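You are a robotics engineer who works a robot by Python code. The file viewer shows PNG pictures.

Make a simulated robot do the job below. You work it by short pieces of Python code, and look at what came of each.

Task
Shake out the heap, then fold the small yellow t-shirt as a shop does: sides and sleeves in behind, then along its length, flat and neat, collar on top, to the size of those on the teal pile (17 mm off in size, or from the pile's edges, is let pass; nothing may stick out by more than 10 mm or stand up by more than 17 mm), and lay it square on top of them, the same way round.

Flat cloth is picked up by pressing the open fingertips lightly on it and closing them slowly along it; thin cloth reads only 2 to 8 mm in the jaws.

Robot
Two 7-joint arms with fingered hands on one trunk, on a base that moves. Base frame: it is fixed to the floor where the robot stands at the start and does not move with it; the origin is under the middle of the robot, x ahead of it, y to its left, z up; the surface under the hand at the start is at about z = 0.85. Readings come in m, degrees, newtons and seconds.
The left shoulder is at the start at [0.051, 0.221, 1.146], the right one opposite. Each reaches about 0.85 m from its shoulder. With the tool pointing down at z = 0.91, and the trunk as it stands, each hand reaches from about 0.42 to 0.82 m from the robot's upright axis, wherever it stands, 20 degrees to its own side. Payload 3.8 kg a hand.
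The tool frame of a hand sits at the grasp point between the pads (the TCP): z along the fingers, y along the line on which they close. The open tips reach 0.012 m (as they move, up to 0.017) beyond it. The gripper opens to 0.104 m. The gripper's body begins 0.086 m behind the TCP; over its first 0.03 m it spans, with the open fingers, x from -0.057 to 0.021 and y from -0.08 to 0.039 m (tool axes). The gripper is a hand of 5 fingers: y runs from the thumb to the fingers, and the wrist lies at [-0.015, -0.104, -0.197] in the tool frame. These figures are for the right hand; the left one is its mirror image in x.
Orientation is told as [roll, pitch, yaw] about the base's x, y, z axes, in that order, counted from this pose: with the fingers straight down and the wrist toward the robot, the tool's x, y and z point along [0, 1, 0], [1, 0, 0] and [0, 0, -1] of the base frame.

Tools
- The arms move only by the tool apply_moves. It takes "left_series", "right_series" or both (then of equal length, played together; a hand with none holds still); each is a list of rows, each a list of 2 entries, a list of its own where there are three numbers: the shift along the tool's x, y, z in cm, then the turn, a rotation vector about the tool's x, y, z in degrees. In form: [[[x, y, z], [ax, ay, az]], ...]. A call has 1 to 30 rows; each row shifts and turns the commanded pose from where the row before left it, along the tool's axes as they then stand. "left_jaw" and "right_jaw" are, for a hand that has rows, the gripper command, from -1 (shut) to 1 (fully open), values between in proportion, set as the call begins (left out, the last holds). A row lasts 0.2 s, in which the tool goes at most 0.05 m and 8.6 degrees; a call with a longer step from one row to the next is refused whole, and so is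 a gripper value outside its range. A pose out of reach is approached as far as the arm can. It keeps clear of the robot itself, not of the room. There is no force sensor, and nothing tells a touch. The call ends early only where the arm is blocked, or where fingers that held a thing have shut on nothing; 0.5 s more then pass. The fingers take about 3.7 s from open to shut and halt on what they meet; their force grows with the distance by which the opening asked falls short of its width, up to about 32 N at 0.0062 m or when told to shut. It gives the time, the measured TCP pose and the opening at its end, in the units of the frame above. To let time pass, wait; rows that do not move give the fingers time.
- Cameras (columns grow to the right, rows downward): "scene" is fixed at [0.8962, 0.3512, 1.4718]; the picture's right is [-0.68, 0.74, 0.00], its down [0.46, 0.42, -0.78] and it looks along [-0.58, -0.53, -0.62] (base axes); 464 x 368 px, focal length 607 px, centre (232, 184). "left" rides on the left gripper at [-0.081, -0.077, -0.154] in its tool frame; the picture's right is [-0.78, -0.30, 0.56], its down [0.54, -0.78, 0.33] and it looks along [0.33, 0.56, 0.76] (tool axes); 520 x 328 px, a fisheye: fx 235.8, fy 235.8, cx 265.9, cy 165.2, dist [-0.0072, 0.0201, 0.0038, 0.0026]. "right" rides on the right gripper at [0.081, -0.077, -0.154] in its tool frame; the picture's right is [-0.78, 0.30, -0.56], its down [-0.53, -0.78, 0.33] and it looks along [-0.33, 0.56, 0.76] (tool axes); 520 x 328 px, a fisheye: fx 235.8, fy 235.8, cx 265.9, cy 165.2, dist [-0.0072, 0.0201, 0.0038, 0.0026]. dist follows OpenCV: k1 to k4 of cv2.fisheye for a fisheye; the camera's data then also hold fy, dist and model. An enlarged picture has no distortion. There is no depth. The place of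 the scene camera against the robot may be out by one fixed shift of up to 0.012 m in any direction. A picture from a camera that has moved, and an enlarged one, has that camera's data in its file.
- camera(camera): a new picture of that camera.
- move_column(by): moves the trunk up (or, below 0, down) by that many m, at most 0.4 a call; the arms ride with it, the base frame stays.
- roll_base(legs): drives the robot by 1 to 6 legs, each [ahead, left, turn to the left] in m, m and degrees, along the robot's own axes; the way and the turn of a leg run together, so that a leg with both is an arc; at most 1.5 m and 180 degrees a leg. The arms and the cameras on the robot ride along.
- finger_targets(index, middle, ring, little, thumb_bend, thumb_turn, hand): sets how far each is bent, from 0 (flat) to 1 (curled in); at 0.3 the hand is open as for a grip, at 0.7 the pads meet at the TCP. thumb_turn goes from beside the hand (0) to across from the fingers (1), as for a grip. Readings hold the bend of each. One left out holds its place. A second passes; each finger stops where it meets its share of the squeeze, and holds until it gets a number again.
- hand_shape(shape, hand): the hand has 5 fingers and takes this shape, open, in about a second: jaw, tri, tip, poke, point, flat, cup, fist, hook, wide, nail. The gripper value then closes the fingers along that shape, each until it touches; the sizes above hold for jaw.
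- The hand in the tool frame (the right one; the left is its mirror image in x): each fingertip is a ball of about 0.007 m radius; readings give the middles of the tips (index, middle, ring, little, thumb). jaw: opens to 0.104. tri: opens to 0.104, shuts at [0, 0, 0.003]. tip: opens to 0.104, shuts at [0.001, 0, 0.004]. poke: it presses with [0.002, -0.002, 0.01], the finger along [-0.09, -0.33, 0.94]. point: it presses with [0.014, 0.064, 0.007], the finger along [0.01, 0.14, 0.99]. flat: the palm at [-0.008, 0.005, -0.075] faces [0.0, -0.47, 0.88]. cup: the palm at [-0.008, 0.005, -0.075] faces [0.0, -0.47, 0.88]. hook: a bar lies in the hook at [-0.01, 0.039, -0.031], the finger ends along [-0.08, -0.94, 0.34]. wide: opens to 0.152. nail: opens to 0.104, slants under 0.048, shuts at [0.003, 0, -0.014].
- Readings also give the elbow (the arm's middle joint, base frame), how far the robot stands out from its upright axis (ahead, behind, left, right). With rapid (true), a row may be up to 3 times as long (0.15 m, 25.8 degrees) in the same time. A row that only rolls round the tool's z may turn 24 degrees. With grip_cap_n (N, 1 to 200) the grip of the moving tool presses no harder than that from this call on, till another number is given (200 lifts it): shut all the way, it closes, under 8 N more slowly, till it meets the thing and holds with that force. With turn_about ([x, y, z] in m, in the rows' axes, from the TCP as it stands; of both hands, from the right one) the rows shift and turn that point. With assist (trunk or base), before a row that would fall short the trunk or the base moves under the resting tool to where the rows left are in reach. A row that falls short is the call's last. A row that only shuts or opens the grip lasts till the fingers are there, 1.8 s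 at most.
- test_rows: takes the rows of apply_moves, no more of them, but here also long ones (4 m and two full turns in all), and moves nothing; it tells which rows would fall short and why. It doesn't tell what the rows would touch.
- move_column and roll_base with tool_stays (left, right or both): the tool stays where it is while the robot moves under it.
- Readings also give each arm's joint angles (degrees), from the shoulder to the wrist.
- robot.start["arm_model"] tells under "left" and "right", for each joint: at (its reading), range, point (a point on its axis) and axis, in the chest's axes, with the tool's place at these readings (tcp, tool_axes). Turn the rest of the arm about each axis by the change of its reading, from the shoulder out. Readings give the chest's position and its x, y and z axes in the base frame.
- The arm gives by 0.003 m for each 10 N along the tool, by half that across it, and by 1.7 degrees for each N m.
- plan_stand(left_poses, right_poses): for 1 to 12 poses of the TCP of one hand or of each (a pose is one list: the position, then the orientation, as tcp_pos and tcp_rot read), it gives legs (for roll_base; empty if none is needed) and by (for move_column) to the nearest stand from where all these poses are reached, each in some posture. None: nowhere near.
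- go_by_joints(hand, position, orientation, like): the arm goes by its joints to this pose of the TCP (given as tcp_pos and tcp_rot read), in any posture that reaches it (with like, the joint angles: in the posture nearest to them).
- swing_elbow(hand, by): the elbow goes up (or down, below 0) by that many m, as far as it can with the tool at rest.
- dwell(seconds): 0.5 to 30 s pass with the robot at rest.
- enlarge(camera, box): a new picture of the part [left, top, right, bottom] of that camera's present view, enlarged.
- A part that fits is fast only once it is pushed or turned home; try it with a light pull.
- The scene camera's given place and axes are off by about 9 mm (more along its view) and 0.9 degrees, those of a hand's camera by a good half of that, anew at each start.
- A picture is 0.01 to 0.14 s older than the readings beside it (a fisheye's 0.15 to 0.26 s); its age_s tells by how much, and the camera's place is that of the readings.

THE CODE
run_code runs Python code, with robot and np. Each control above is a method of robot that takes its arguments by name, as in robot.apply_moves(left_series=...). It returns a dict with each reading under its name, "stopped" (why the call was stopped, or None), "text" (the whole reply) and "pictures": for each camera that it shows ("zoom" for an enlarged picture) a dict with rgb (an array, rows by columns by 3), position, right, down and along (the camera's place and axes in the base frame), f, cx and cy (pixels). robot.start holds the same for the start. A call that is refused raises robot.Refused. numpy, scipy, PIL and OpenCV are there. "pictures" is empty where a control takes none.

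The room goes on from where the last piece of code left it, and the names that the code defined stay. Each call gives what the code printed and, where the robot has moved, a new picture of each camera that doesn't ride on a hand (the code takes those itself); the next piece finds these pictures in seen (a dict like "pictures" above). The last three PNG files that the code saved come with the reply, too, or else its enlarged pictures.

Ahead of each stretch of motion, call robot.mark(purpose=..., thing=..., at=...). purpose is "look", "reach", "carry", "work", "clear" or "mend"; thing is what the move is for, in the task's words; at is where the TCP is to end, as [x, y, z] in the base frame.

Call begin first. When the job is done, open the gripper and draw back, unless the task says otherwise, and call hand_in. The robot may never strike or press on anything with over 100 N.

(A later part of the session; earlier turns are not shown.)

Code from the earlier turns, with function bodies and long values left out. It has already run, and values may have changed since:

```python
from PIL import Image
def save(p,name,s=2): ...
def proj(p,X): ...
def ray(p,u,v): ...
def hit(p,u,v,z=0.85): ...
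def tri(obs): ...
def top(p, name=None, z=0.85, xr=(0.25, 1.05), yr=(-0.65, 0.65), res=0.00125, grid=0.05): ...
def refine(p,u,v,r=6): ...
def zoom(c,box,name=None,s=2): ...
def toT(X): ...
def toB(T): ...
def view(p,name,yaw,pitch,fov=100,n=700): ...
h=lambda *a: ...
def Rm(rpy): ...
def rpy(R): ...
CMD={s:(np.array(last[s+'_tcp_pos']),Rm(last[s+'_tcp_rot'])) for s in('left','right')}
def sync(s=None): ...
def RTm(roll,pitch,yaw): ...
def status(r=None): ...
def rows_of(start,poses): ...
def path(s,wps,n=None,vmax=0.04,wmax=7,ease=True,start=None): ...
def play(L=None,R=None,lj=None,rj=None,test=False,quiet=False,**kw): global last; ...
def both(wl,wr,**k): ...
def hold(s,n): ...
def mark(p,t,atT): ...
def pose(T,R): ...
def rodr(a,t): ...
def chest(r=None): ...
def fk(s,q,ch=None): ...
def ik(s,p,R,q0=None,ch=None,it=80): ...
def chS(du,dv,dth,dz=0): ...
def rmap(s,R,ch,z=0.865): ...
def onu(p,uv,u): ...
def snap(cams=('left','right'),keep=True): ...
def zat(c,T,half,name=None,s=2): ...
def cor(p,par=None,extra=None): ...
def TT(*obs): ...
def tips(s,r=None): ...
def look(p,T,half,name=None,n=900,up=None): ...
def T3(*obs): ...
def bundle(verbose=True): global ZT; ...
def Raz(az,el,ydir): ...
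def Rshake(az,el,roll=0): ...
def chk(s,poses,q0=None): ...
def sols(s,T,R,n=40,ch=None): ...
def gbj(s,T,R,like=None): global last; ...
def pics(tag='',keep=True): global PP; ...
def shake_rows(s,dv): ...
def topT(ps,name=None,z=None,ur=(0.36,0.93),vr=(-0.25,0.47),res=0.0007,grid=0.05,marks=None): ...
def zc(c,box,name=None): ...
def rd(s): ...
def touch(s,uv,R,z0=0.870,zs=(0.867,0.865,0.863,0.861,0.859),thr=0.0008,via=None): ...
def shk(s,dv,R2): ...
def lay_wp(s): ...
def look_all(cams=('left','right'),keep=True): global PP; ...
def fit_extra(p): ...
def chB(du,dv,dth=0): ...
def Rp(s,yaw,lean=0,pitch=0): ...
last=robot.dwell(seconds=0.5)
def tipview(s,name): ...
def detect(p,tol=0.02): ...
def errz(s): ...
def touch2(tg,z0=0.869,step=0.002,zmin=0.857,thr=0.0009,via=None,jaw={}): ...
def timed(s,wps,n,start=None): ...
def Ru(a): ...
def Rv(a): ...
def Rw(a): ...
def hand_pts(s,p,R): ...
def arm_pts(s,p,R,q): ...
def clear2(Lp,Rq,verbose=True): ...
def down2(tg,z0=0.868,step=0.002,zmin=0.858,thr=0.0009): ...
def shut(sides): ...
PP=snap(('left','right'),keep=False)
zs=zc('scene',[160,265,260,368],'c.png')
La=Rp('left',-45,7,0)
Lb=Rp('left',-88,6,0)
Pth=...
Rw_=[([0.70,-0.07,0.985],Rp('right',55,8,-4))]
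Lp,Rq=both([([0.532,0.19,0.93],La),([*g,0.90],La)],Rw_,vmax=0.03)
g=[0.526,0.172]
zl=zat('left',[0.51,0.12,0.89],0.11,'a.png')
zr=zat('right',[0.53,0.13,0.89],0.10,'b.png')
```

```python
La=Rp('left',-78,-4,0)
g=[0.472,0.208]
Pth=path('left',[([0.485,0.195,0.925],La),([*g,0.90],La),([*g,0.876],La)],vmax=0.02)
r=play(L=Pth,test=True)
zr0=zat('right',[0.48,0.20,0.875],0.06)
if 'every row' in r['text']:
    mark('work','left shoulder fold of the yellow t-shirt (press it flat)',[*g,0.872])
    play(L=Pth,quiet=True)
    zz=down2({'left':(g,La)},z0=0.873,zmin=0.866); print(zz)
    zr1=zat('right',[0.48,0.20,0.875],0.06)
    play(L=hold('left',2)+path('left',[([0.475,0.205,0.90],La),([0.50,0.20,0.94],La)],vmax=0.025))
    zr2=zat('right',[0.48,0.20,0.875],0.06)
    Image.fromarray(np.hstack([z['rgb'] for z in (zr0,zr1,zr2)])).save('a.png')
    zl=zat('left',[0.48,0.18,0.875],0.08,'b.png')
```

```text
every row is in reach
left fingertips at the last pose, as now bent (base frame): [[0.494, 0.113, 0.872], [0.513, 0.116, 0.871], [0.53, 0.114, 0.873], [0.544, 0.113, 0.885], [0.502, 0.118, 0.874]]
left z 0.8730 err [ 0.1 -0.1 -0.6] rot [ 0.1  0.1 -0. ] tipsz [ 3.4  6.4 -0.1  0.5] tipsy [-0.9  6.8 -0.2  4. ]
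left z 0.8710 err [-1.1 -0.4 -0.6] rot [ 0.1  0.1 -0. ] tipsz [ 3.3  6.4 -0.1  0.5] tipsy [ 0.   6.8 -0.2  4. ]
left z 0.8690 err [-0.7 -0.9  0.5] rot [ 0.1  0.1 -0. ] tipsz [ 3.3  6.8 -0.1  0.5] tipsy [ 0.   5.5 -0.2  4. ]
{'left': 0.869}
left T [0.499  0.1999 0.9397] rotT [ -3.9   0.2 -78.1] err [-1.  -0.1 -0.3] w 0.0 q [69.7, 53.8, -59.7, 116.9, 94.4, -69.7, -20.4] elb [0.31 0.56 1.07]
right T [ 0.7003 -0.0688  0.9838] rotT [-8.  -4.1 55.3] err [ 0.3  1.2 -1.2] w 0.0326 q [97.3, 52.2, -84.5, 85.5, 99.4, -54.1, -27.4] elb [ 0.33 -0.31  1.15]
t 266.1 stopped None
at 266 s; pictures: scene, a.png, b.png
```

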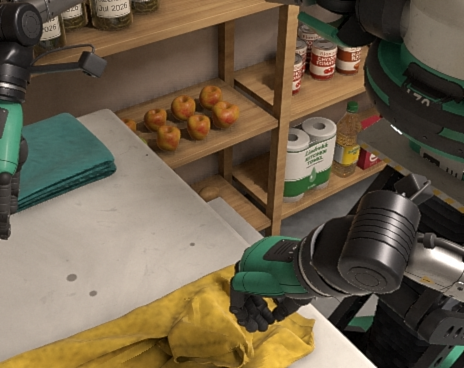

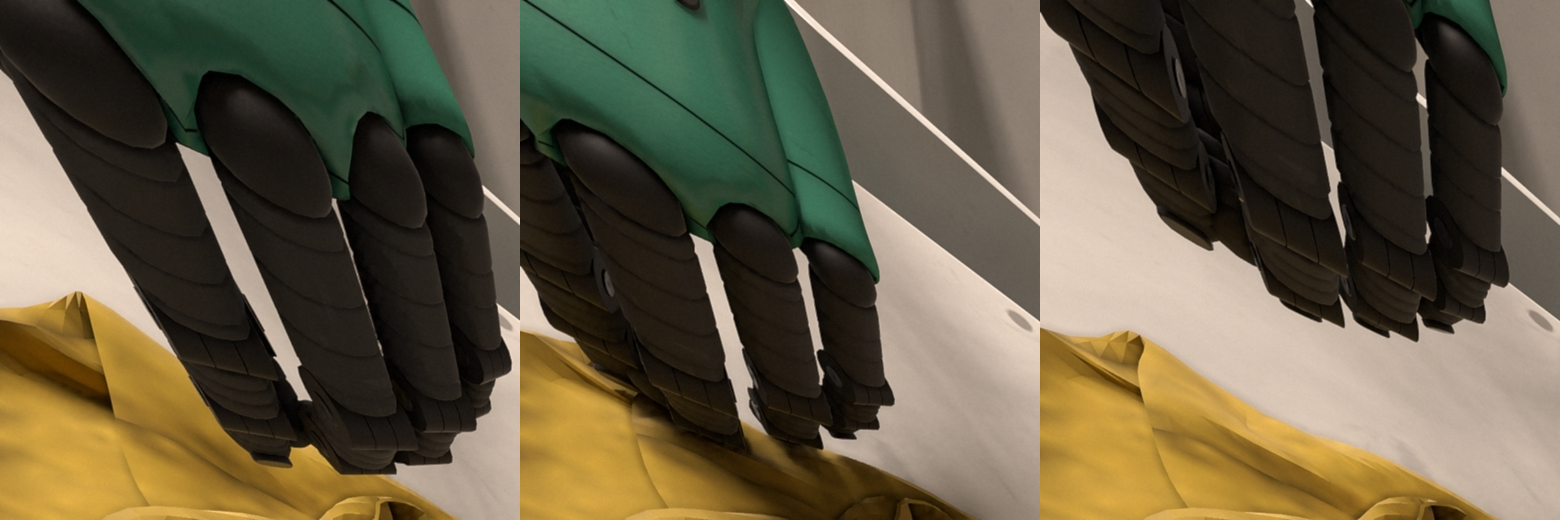

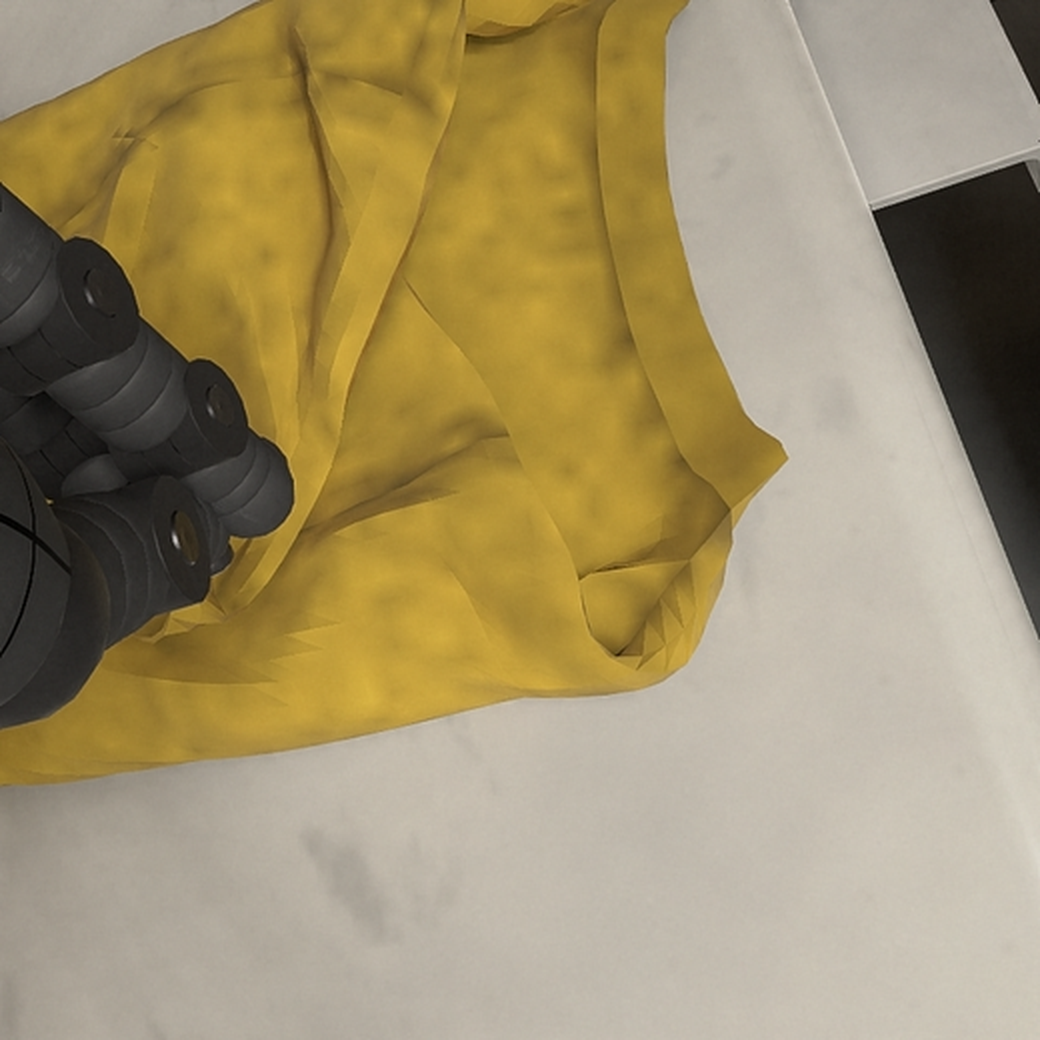

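```python
def press_path(s,spots,zh=0.905,zc_=0.893,nh=1):
    """spots: (uv_contact, uv_end, z, R)"""
    out=[]; st=CMD[s]
    for a,b,z,R in spots:
        seg=path(s,[([*a,zh],R),([*a,zc_],R),([*b,z+0.004],R),([*b,z],R)],vmax=0.024,wmax=8,start=st)
        seg+=[seg[-1]]*nh
        seg+=[(toB([*b,z+0.012]),R),(toB([*b,zh-0.004]),R)]
        out+=seg; st=out[-1]
    return out
Ld=Rp('left',-35,-4,0); Le=Rp('left',-80,-4,0)
Pth=press_path('left',[((0.53,0.166),(0.53,0.166),0.872,Ld),((0.488,0.116),(0.484,0.113),0.872,Ld),((0.464,0.082),(0.463,0.07),0.870,Le),((0.515,0.077),(0.515,0.063),0.870,Le),((0.566,0.07),(0.566,0.058),0.870,Le)])
Pth+=path('left',[([0.62,0.14,0.96],Rp('left',-55,0,0)),([0.66,0.24,0.985],Rp('left',-45,0,0))],vmax=0.035,start=Pth[-1])
print(len(Pth)); clear2(Pth,hold('right',1))
r=play(L=Pth,test=True)
```

```text
63
min gap (np.float64(0.091), 6, 2, 53, np.float64(0.0), np.float64(0.0), np.float64(-0.31)) worst ik 0.0 0.0 r elbow min v -0.31 q [ 82.  45. -64.  94.  80. -69.   0.] [ 97.  52. -85.  85.  99. -54. -27.]
every row is in reach
left fingertips at the last pose, as now bent (base frame): [[0.687, 0.11, 0.98], [0.705, 0.117, 0.979], [0.717, 0.127, 0.984], [0.73, 0.134, 0.997], [0.694, 0.117, 0.984]]
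at 266 s; pictures: scene
```

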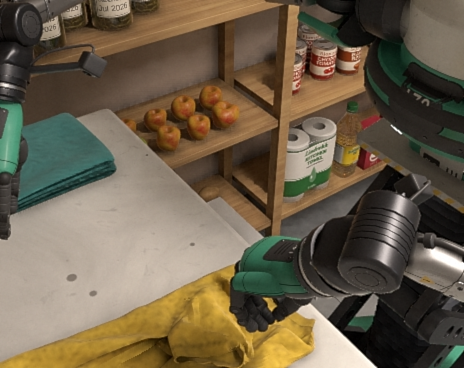

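```python
Pth=press_path('left',[((0.53,0.166),(0.53,0.166),0.872,Ld),((0.488,0.116),(0.484,0.113),0.872,Ld),((0.464,0.082),(0.463,0.07),0.870,Le),((0.515,0.077),(0.515,0.063),0.870,Le),((0.566,0.07),(0.566,0.058),0.870,Le)])
mark('work','right sleeve and right fold of the yellow t-shirt (press them flat)',[0.566,0.058,0.87])
play(L=Pth[:22],quiet=True); print(rd('left'),last['stopped'])
if not last['stopped']:
    play(L=Pth[22:],quiet=True)
    mark('reach','hem of the yellow t-shirt',[0.60,0.26,0.985])
    play(L=path('left',[([0.58,0.12,0.955],Rp('left',-70,0,0)),([0.60,0.26,0.985],Rp('left',-62,3,0))],vmax=0.04),lj=-0.2)
    PP=snap(('left','right'),keep=False)
    zl=zat('left',[0.56,0.13,0.87],0.17,'a.png')
    zr=zat('right',[0.60,0.13,0.87],0.17,'b.png')
    zs=zc('scene',[0,200,350,368],'c.png')
```

```text
z 0.9010 err [-0.7 -1.1  0.4] rot [-0.1 -0.   0.2] tipsz [ 3.2  5.1  0.1 -1. ] tipsy [-2.   3.1 -0.5  9.8] None
left T [0.5993 0.2602 0.9849] rotT [  2.8  -0.2 -62.1] err [-0.7  0.2 -0.1] w 0.0411 q [78.2, 54.5, -59.5, 105.1, 89.9, -69.8, -16.8] elb [0.32 0.56 1.1 ]
right T [ 0.7005 -0.069   0.9837] rotT [-8.  -4.1 55.3] err [ 0.5  1.  -1.3] w 0.0326 q [97.5, 52.2, -84.5, 85.6, 99.4, -54.2, -27.3] elb [ 0.33 -0.31  1.15]
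t 280.9 stopped None
at 281 s; pictures: scene, a.png, b.png, c.png
```

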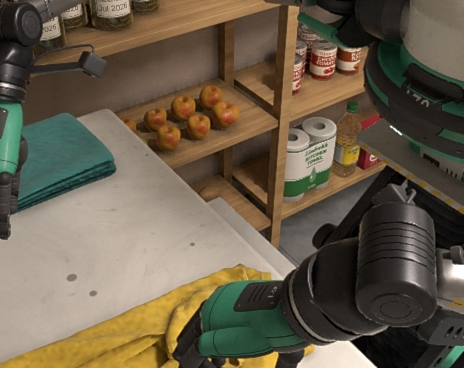

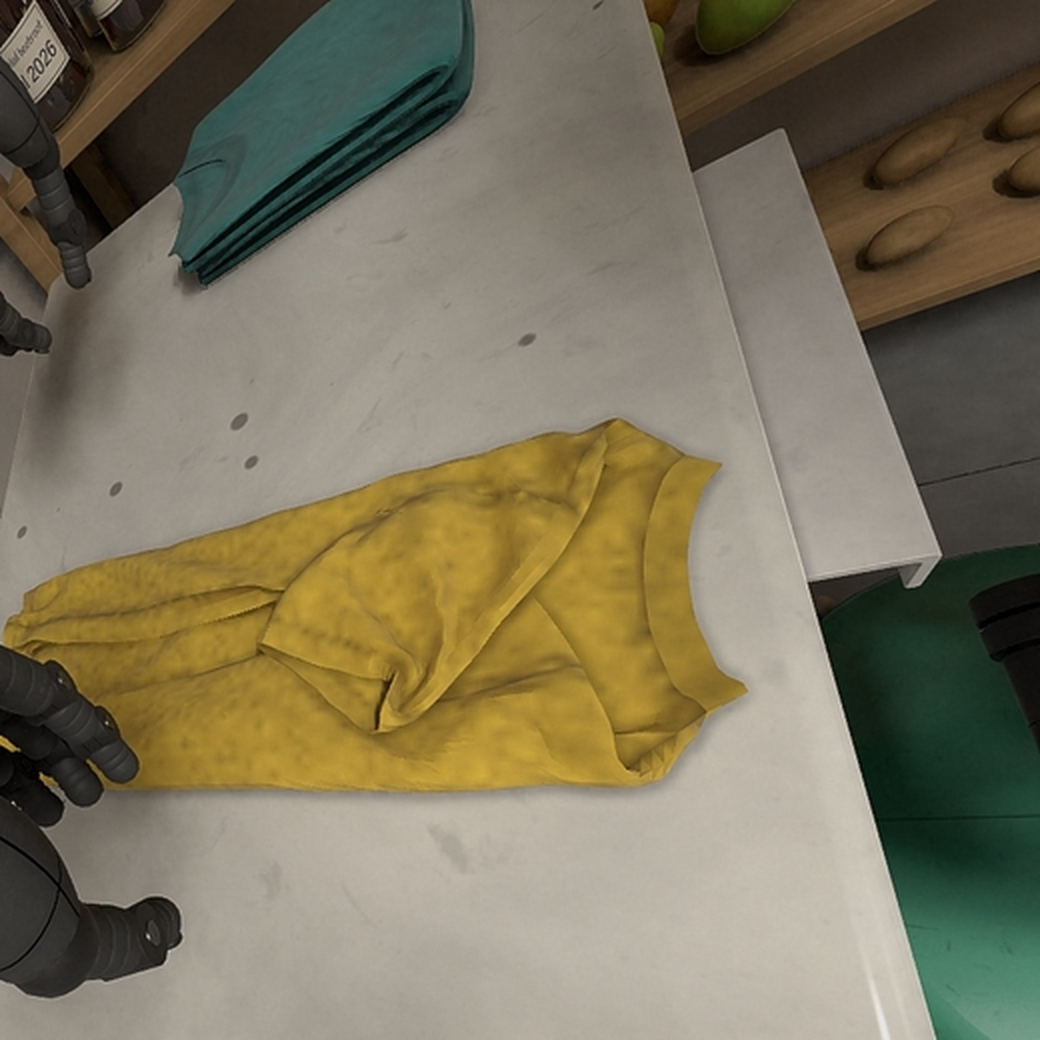

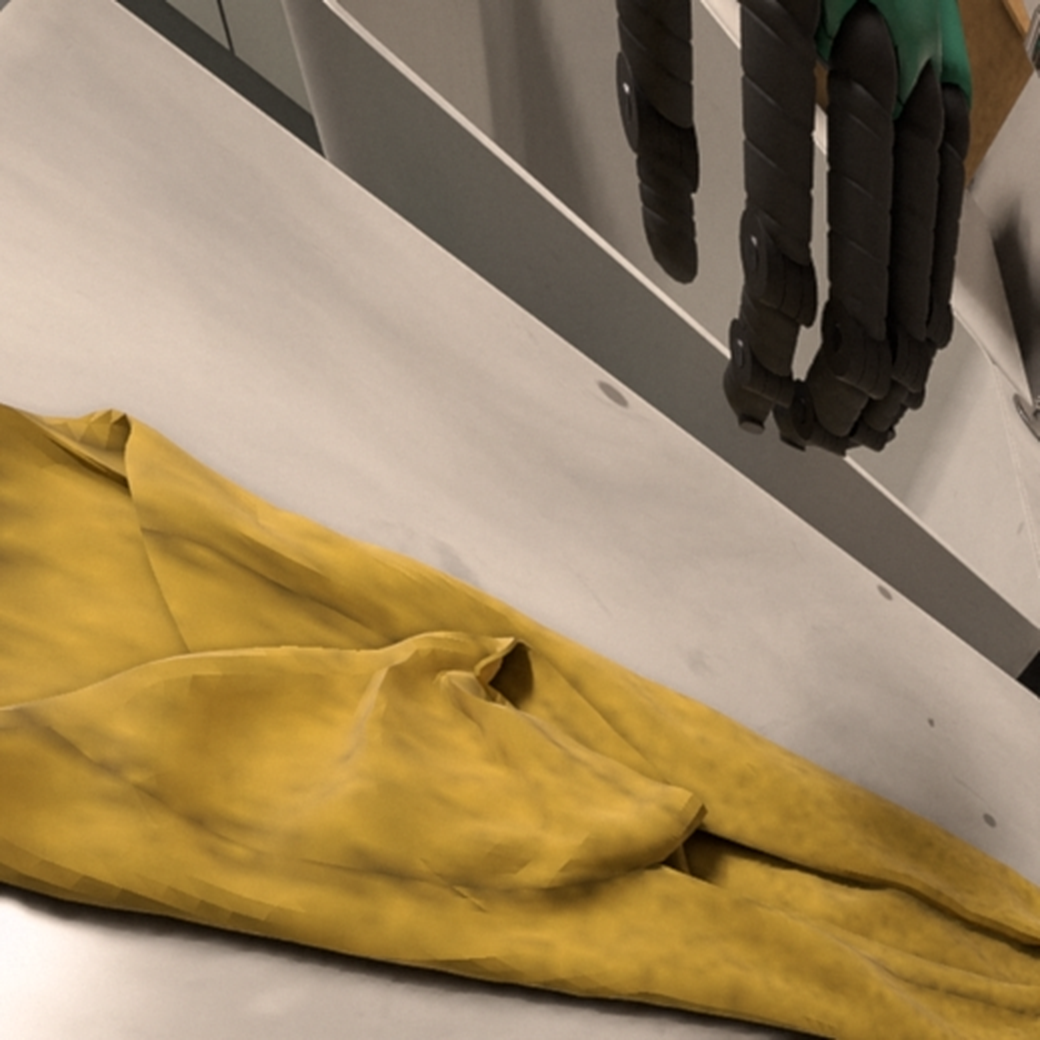

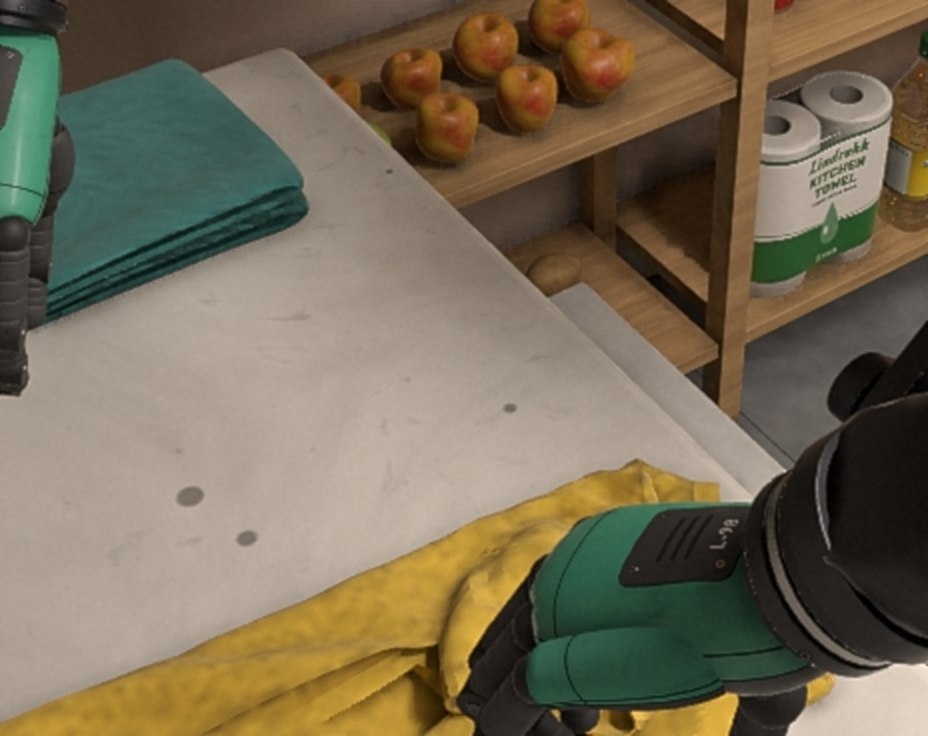

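```python
def side2(ps,name,z=0.863,ur=(0.38,0.90),vr=(-0.02,0.26),res=0.0005):
    ims=[]
    for p in ps:
        topT(p,'_t.png',z=z,ur=ur,vr=vr,res=res,grid=0.02); ims.append(np.array(Image.open('_t.png')))
    import os; os.remove('_t.png')
    Image.fromarray(np.hstack(ims)).save(name)
zr2=zc('right',[0,0,290,200])
side2([[zl,PP['left']],[zr,zr2,PP['right']],[zs]],'a.png')
print('F0 A',TT((zl,640,778),(zr,125,413)))
print('F0 B',TT((zl,614,419),(zs,638,460)))
print('cuff',TT((zl,378,731),(zr,520,640)))
print('CB',TT((zl,258,647),(zr,705,808)))
print('AP',TT((zl,281,590),(zr,660,865)))
Image.fromarray(zr2['rgb']).resize((1040,1040)).save('b.png')
```

```text
F0 A (array([0.4636, 0.2219, 0.8683]), [0.0023, 0.0023])
F0 B (array([0.4481, 0.0656, 0.8687]), [0.001, 0.001])
cuff (array([0.5488, 0.1936, 0.8744]), [0.0011, 0.0011])
CB (array([0.6079, 0.1382, 0.8776]), [0.0015, 0.0015])
AP (array([0.5947, 0.1042, 0.8741]), [0.0004, 0.0004])
at 281 s; pictures: a.png, b.png
```

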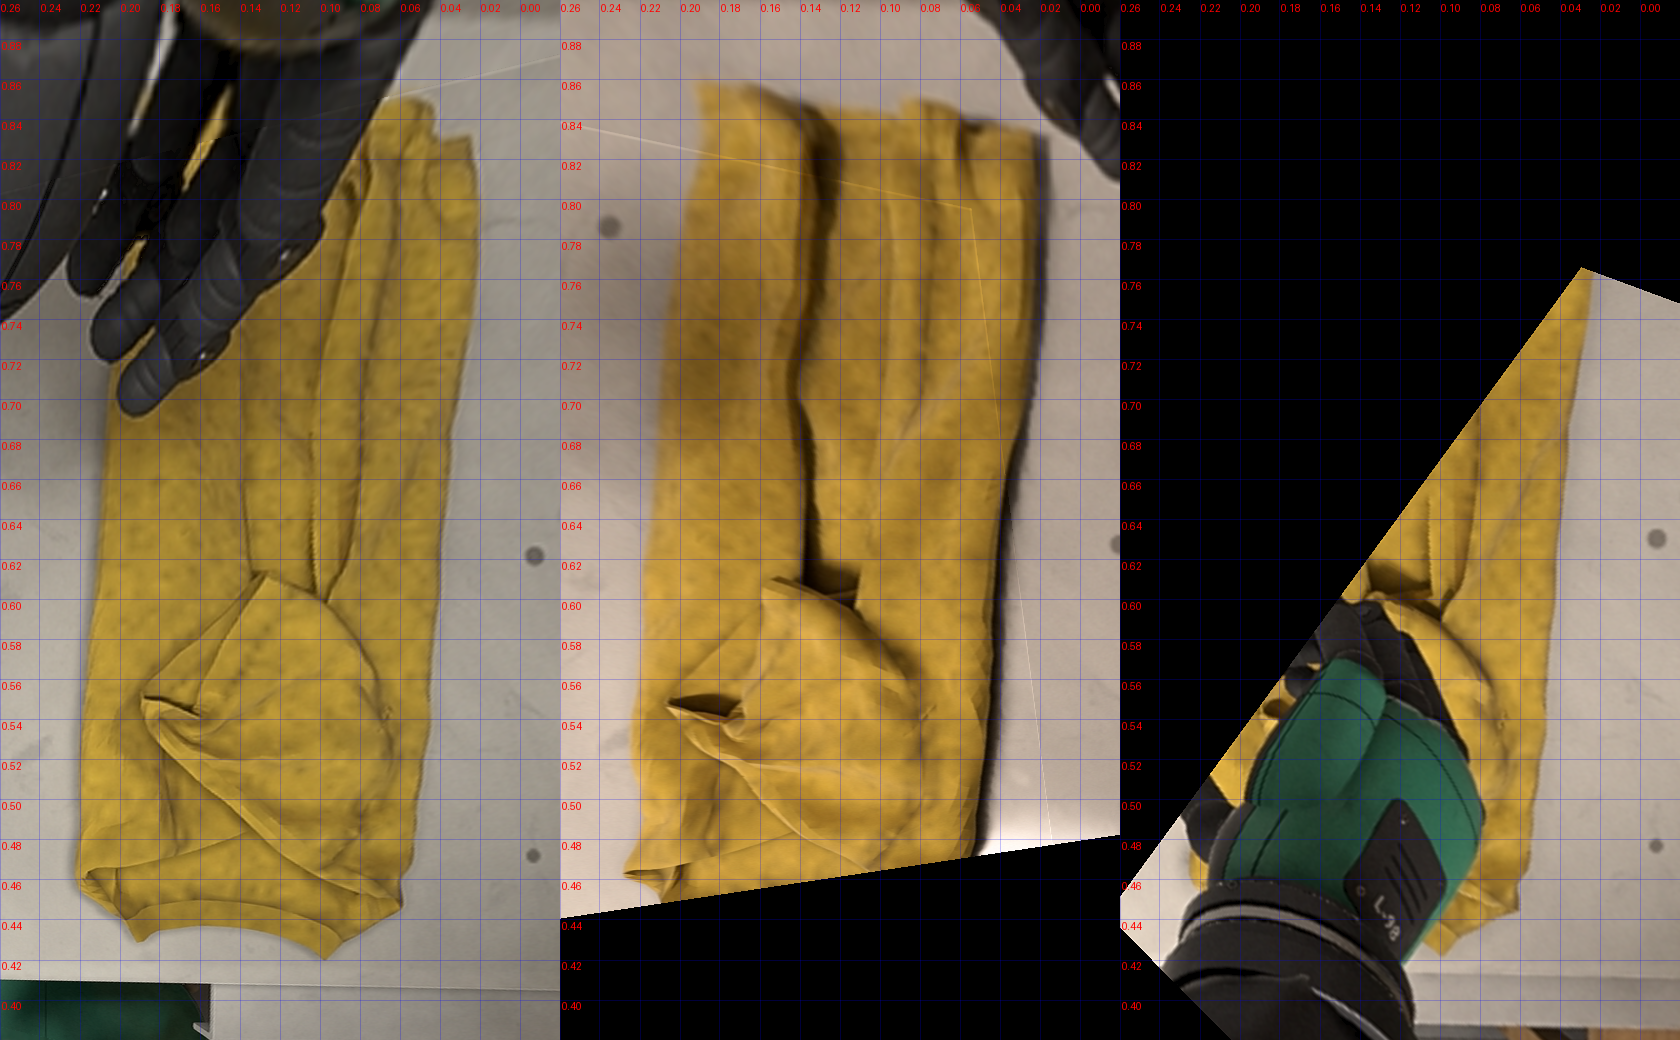

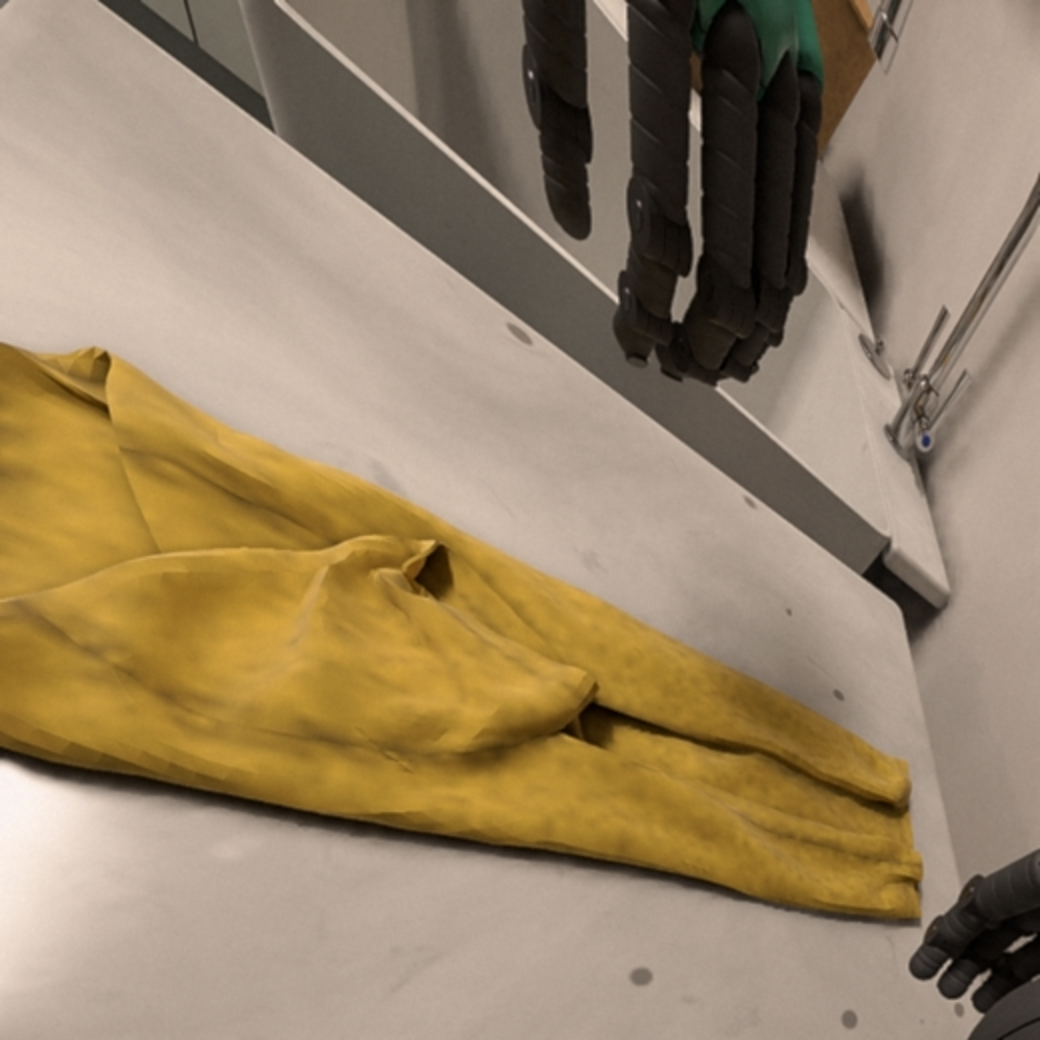

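```python
zlp=zat('left',[0.585,-0.30,0.88],0.2,'a.png')
zsp=zc('scene',[0,100,130,225],'b.png')
print(np.round(toT(cor(zlp)['position']),3))
side2([[zlp],[zsp]],'c.png',z=0.886,ur=(0.44,0.74),vr=(-0.44,-0.16),res=0.0004)
```

```text
[0.476 0.291 1.137]
at 281 s; pictures: a.png, b.png, c.png
```

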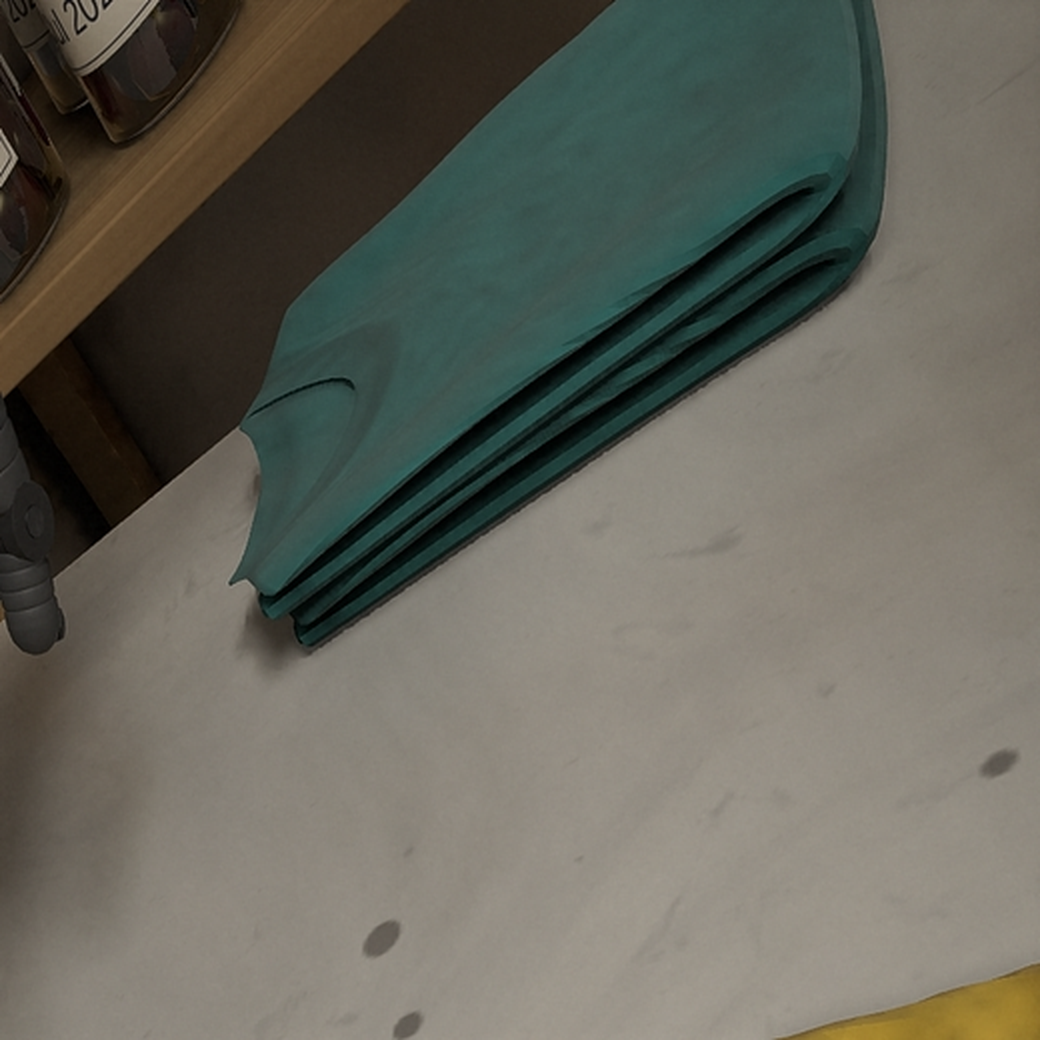

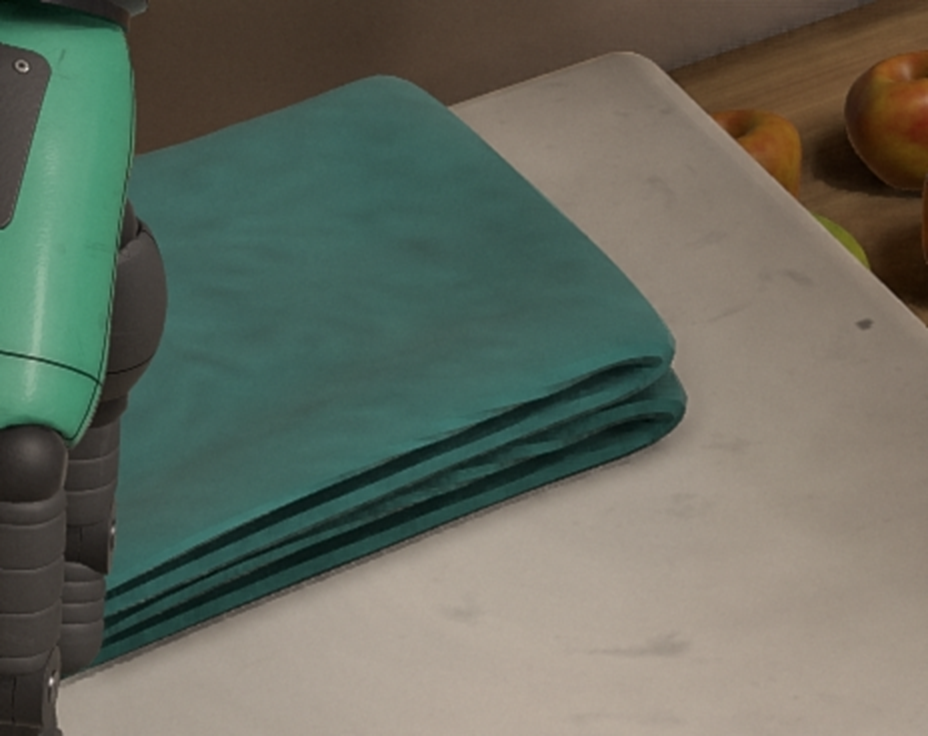

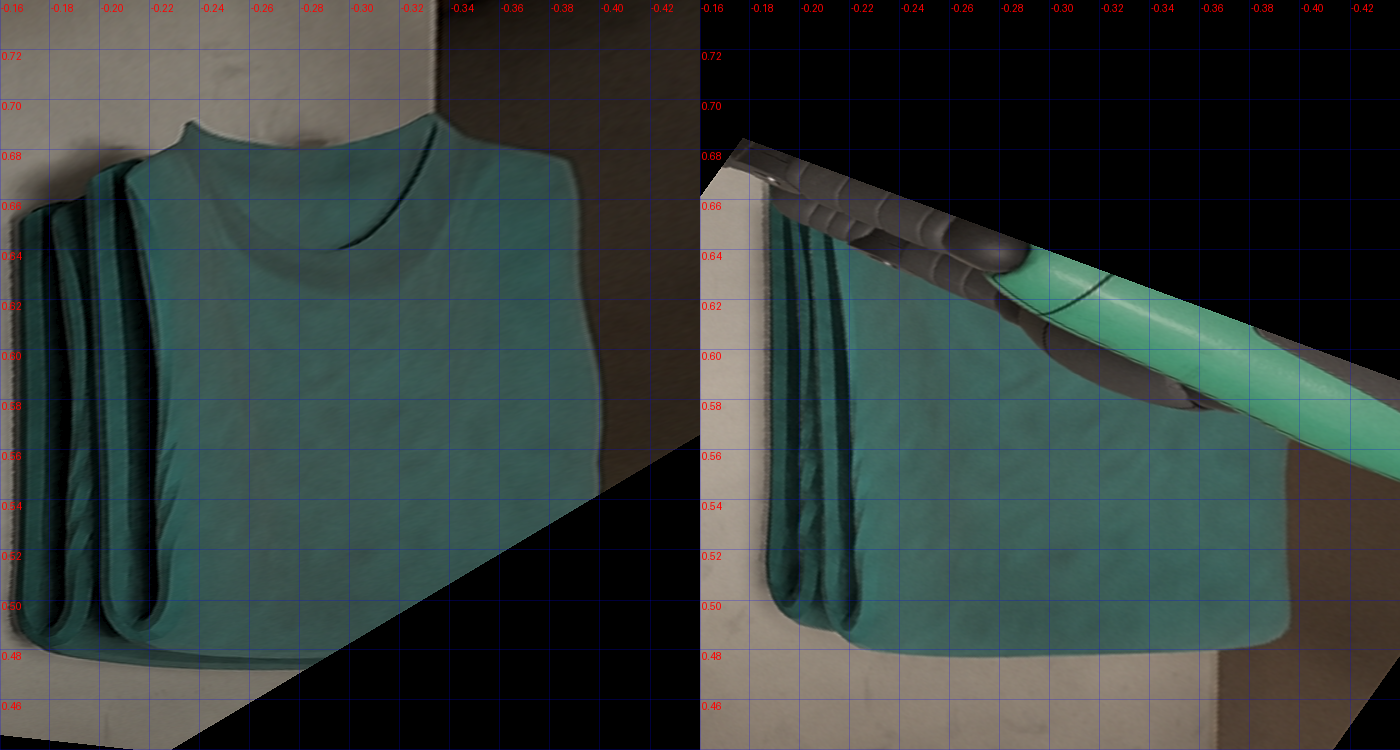

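```python
save(PP['left'],'a.png'); save(PP['right'],'b.png')
ang=-5.4
C0=np.array([0.4245,0.1425]); ax_=np.array([np.cos(np.radians(ang)),np.sin(np.radians(ang))]); bx_=np.array([-ax_[1],ax_[0]])
def SW(s,w,z): return [*(C0+s*ax_+w*bx_),z]
for toe,lean,p0,p1 in [(14,-6,0,0),(20,-4,0,0),(20,0,-3,8),(28,0,-3,8)]:
    wl=[];wr=[]
    for s_,z_,pt in [(0.403,0.90,p0),(0.403,0.865,p0),(0.37,0.95,p0),(0.29,1.02,0),(0.21,1.035,0),(0.12,1.0,p1),(0.06,0.935,p1),(0.046,0.89,p1)]:
        wl.append((SW(s_,0.073,z_),Rp('left',ang-toe,lean,pt))); wr.append((SW(s_,-0.073,z_),Rp('right',ang+toe,lean,pt)))
    Lp,Rq=both(wl,wr,vmax=0.05,wmax=8)
    print('---',toe,lean,p0,p1); o=clear2(Lp,Rq); print([ (x[3],x[4],x[5]) for x in o if max(x[4],x[5])>0.002])
    r=play(L=Lp,R=Rq,test=True)
```

```text
--- 14 -6 0 0
min gap (np.float64(0.009), 11, 11, 18, np.float64(0.226), np.float64(0.0), np.float64(-0.31)) worst ik 0.239 0.0 r elbow min v -0.31 q [ 91.  -9. -86.   5.  98. -97. -11.] [ 105.   50. -109.  140.   43.  -71.   95.]
[(9, np.float64(0.011), np.float64(0.0)), (10, np.float64(0.027), np.float64(0.0)), (11, np.float64(0.046), np.float64(0.0)), (12, np.float64(0.068), np.float64(0.0)), (13, np.float64(0.094), np.float64(0.0)), (14, np.float64(0.122), np.float64(0.0)), (15, np.float64(0.151), np.float64(0.0)), (16, np.float64(0.18), np.float64(0.0)), (17, np.float64(0.206), np.float64(0.0)), (18, np.float64(0.226), np.float64(0.0)), (19, np.float64(0.235), np.float64(0.0)), (20, np.float64(0.238), np.float64(0.0)), (21, np.float64(0.239), np.float64(0.0))]
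every row is in reach
left fingertips at the last pose, as now bent (base frame): [[0.528, 0.1, 0.886], [0.536, 0.115, 0.885], [0.545, 0.13, 0.887], [0.555, 0.143, 0.897], [0.482, 0.134, 0.887]]
right fingertips at the last pose, as now bent (base frame): [[0.49, -0.014, 0.887], [0.49, -0.031, 0.885], [0.489, -0.049, 0.887], [0.491, -0.065, 0.897], [0.443, -0.019, 0.887]]
--- 20 -4 0 0
min gap (np.float64(0.018), 11, 11, 7, np.float64(0.007), np.float64(0.0), np.float64(-0.14)) worst ik 0.007 0.0 r elbow min v -0.31 q [ 72.  63. -77. 139.  48. -66.  55.] [ 105.   50. -109.  140.   44.  -68.   88.]
[(6, np.float64(0.004), np.float64(0.0)), (7, np.float64(0.007), np.float64(0.0))]
left hand would fall short: row 7, 8 (row 7: the arm is stretched; short by 0.009 m and 2.0 degrees; another posture of the arm reaches the last pose; with assist the robot looks for a place from which the rows are in reach)
left fingertips at the last pose, as now bent (base frame): [[0.526, 0.098, 0.886], [0.536, 0.112, 0.885], [0.546, 0.125, 0.888], [0.557, 0.137, 0.899], [0.483, 0.136, 0.887]]
right fingertips at the last pose, as now bent (base frame): [[0.489, -0.012, 0.886], [0.491, -0.029, 0.885], [0.492, -0.046, 0.888], [0.495, -0.062, 0.899], [0.443, -0.022, 0.887]]
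--- 20 0 -3 8
min gap (np.float64(-0.019), 11, 11, 16, np.float64(0.0), np.float64(0.0), np.float64(-0.29)) worst ik 0.0 0.0 r elbow min v -0.31 q [ 76.  56. -77. 134.  55. -76.  52.] [ 106.   45. -107.  134.   57.  -72.   82.]
[]
every row is in reach
left fingertips at the last pose, as now bent (base frame): [[0.525, 0.098, 0.883], [0.535, 0.112, 0.882], [0.546, 0.126, 0.886], [0.558, 0.136, 0.898], [0.483, 0.136, 0.891]]
right fingertips at the last pose, as now bent (base frame): [[0.489, -0.013, 0.883], [0.49, -0.029, 0.883], [0.492, -0.046, 0.886], [0.497, -0.061, 0.898], [0.443, -0.022, 0.89]]
--- 28 0 -3 8
min gap (np.float64(0.004), 11, 11, 16, np.float64(0.178), np.float64(0.0), np.float64(-0.29)) worst ik 0.215 0.0 r elbow min v -0.3 q [  90.  -12.  -87.    5.   97. -100.  -21.] [ 106.   47. -106.  134.   58.  -67.   72.]
[(7, np.float64(0.003), np.float64(0.0)), (8, np.float64(0.005), np.float64(0.0)), (9, np.float64(0.022), np.float64(0.0)), (10, np.float64(0.037), np.float64(0.0)), (11, np.float64(0.057), np.float64(0.0)), (12, np.float64(0.08), np.float64(0.0)), (13, np.float64(0.109), np.float64(0.0)), (14, np.float64(0.133), np.float64(0.0)), (15, np.float64(0.155), np.float64(0.0)), (16, np.float64(0.178), np.float64(0.0)), (17, np.float64(0.201), np.float64(0.0)), (18, np.float64(0.211), np.float64(0.0)), (19, np.float64(0.214), np.float64(0.0)), (20, np.float64(0.215), np.float64(0.0))]
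every row is in reach
left fingertips at the last pose, as now bent (base frame): [[0.522, 0.096, 0.882], [0.534, 0.108, 0.882], [0.546, 0.12, 0.886], [0.559, 0.128, 0.898], [0.486, 0.139, 0.891]]
right fingertips at the last pose, as now bent (base frame): [[0.488, -0.009, 0.883], [0.491, -0.026, 0.883], [0.495, -0.043, 0.887], [0.502, -0.056, 0.898], [0.444, -0.025, 0.89]]
at 281 s; pictures: scene, a.png, b.png
```

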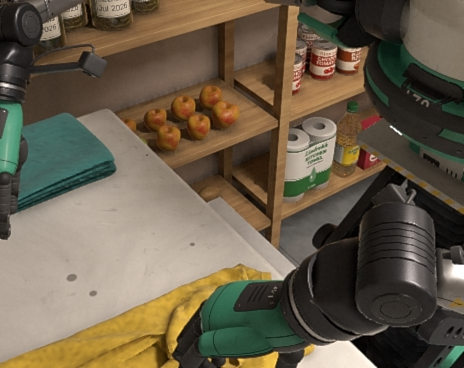

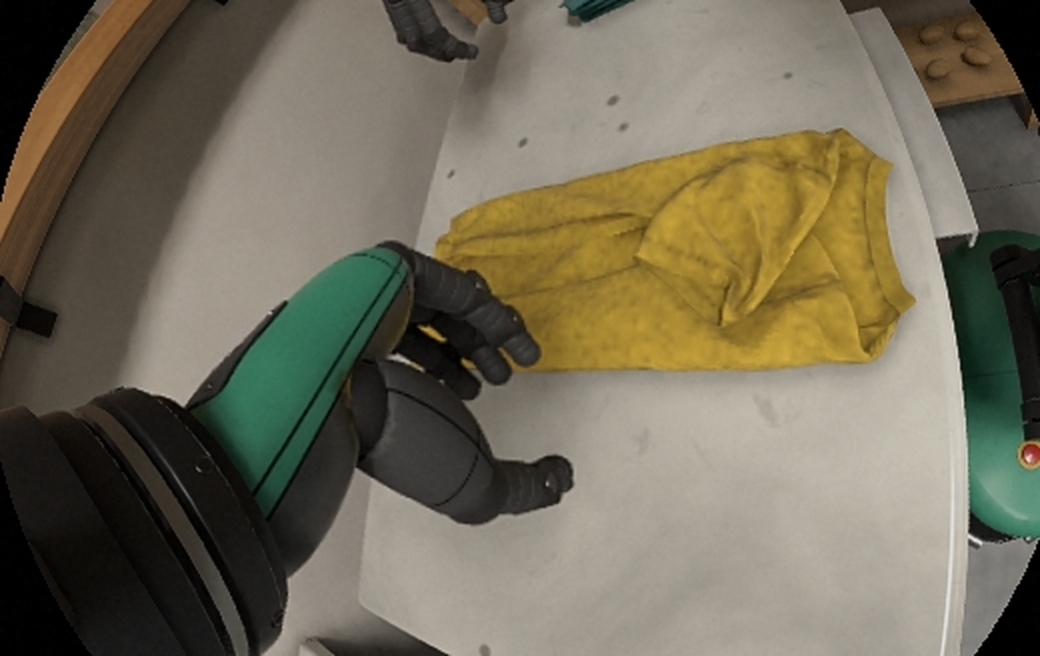

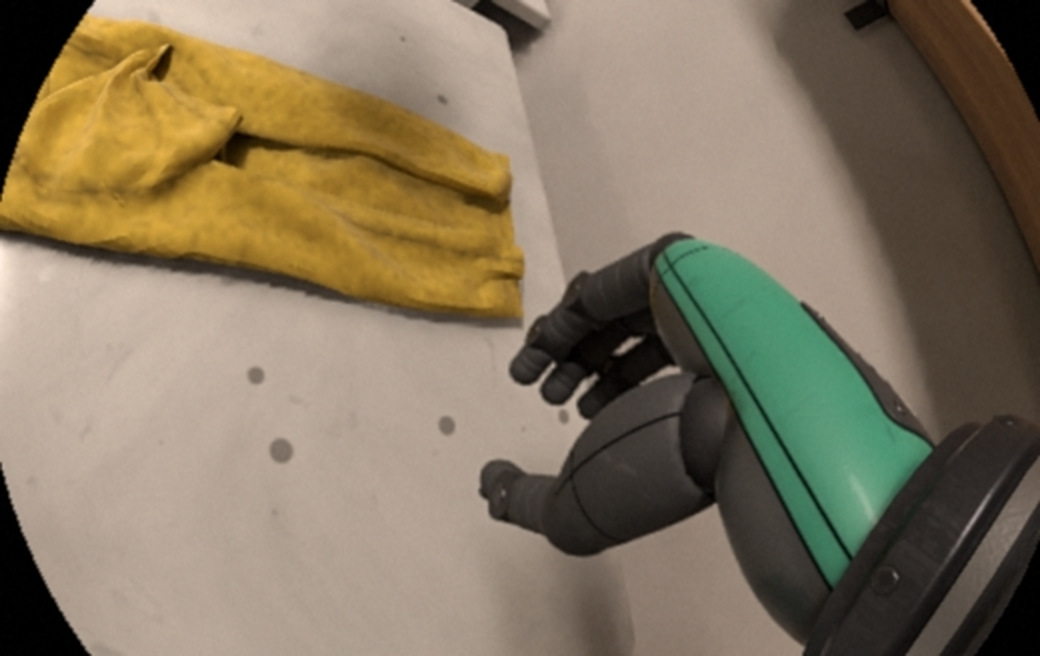

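```python
LH=Rp('left',ang-19,-5,-1.5); RH=Rp('right',ang+19,-5,-1)
gl=SW(0.398,0.069,0)[:2]; gr=SW(0.400,-0.070,0)[:2]; print(gl,gr)
Lp,Rq=both([([0.75,0.215,0.95],Rp('left',-35,-4,-3)),([gl[0]-0.004,gl[1]+0.004,0.912],LH),([*gl,0.892],LH)],[([0.77,-0.005,0.95],Rp('right',25,-3,-3)),([gr[0]-0.003,gr[1]-0.003,0.912],RH),([*gr,0.892],RH)],vmax=0.035)
clear2(Lp,Rq)
r=play(L=Lp+[(toB([*gl,0.864]),LH)],R=Rq+[(toB([*gr,0.864]),RH)],test=True)
if 'every row' in r['text']:
    mark('reach','hem corners of the yellow t-shirt',[*gr,0.865])
    play(L=Lp,R=Rq,lj=-0.2,rj=-0.2)
    print(np.round(toT(tips('left')),4)); print(np.round(toT(tips('right')),4))
    zl=zat('left',[*gl,0.865],0.07,'a.png')
    zr=zat('right',[*gr,0.865],0.07,'b.png')
```

```text
[np.float64(0.8272271355310032), np.float64(0.1737386668568438)] [np.float64(0.816137203908936), np.float64(0.03516733715037865)]
min gap (np.float64(0.015), 11, 11, 10, np.float64(0.0), np.float64(0.0), np.float64(-0.15)) worst ik 0.0 0.0 r elbow min v -0.31 q [ 87.   2. -66.  23.  74. -51.  -8.] [ 94.  16. -93.  45.  83. -46.  20.]
every row is in reach
left fingertips at the last pose, as now bent (base frame): [[0.864, -0.003, 0.862], [0.873, 0.011, 0.86], [0.883, 0.025, 0.863], [0.894, 0.037, 0.874], [0.82, 0.035, 0.861]]
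right fingertips at the last pose, as now bent (base frame): [[0.831, -0.106, 0.86], [0.832, -0.123, 0.858], [0.833, -0.14, 0.861], [0.836, -0.156, 0.871], [0.785, -0.115, 0.859]]
left T [0.8264 0.1739 0.8919] rotT [ -5.1  -1.7 -24.4] err [-0.8  0.1 -0.1] w 0.0411 q [86.4, 3.1, -63.0, 24.7, 70.9, -51.8, -7.2] elb [0.42 0.33 1.1 ]
right T [0.8161 0.037  0.8897] rotT [ 5.2 -1.  14. ] err [-0.   1.8 -2.3] w 0.0414 q [92.7, 15.6, -91.7, 44.1, 81.8, -46.2, 19.3] elb [ 0.42 -0.15  1.12]
t 283.4 stopped None
[[0.8488 0.1567 0.8891]
 [0.856  0.1722 0.8884]
 [0.8635 0.1874 0.8899]
 [0.8713 0.2019 0.9015]
 [0.7999 0.1856 0.8883]]
[[0.8419 0.0487 0.8863]
 [0.8459 0.0345 0.8854]
 [0.8502 0.0173 0.8872]
 [0.8565 0.0024 0.8981]
 [0.7878 0.0295 0.8859]]
at 283 s; pictures: scene, a.png, b.png
```

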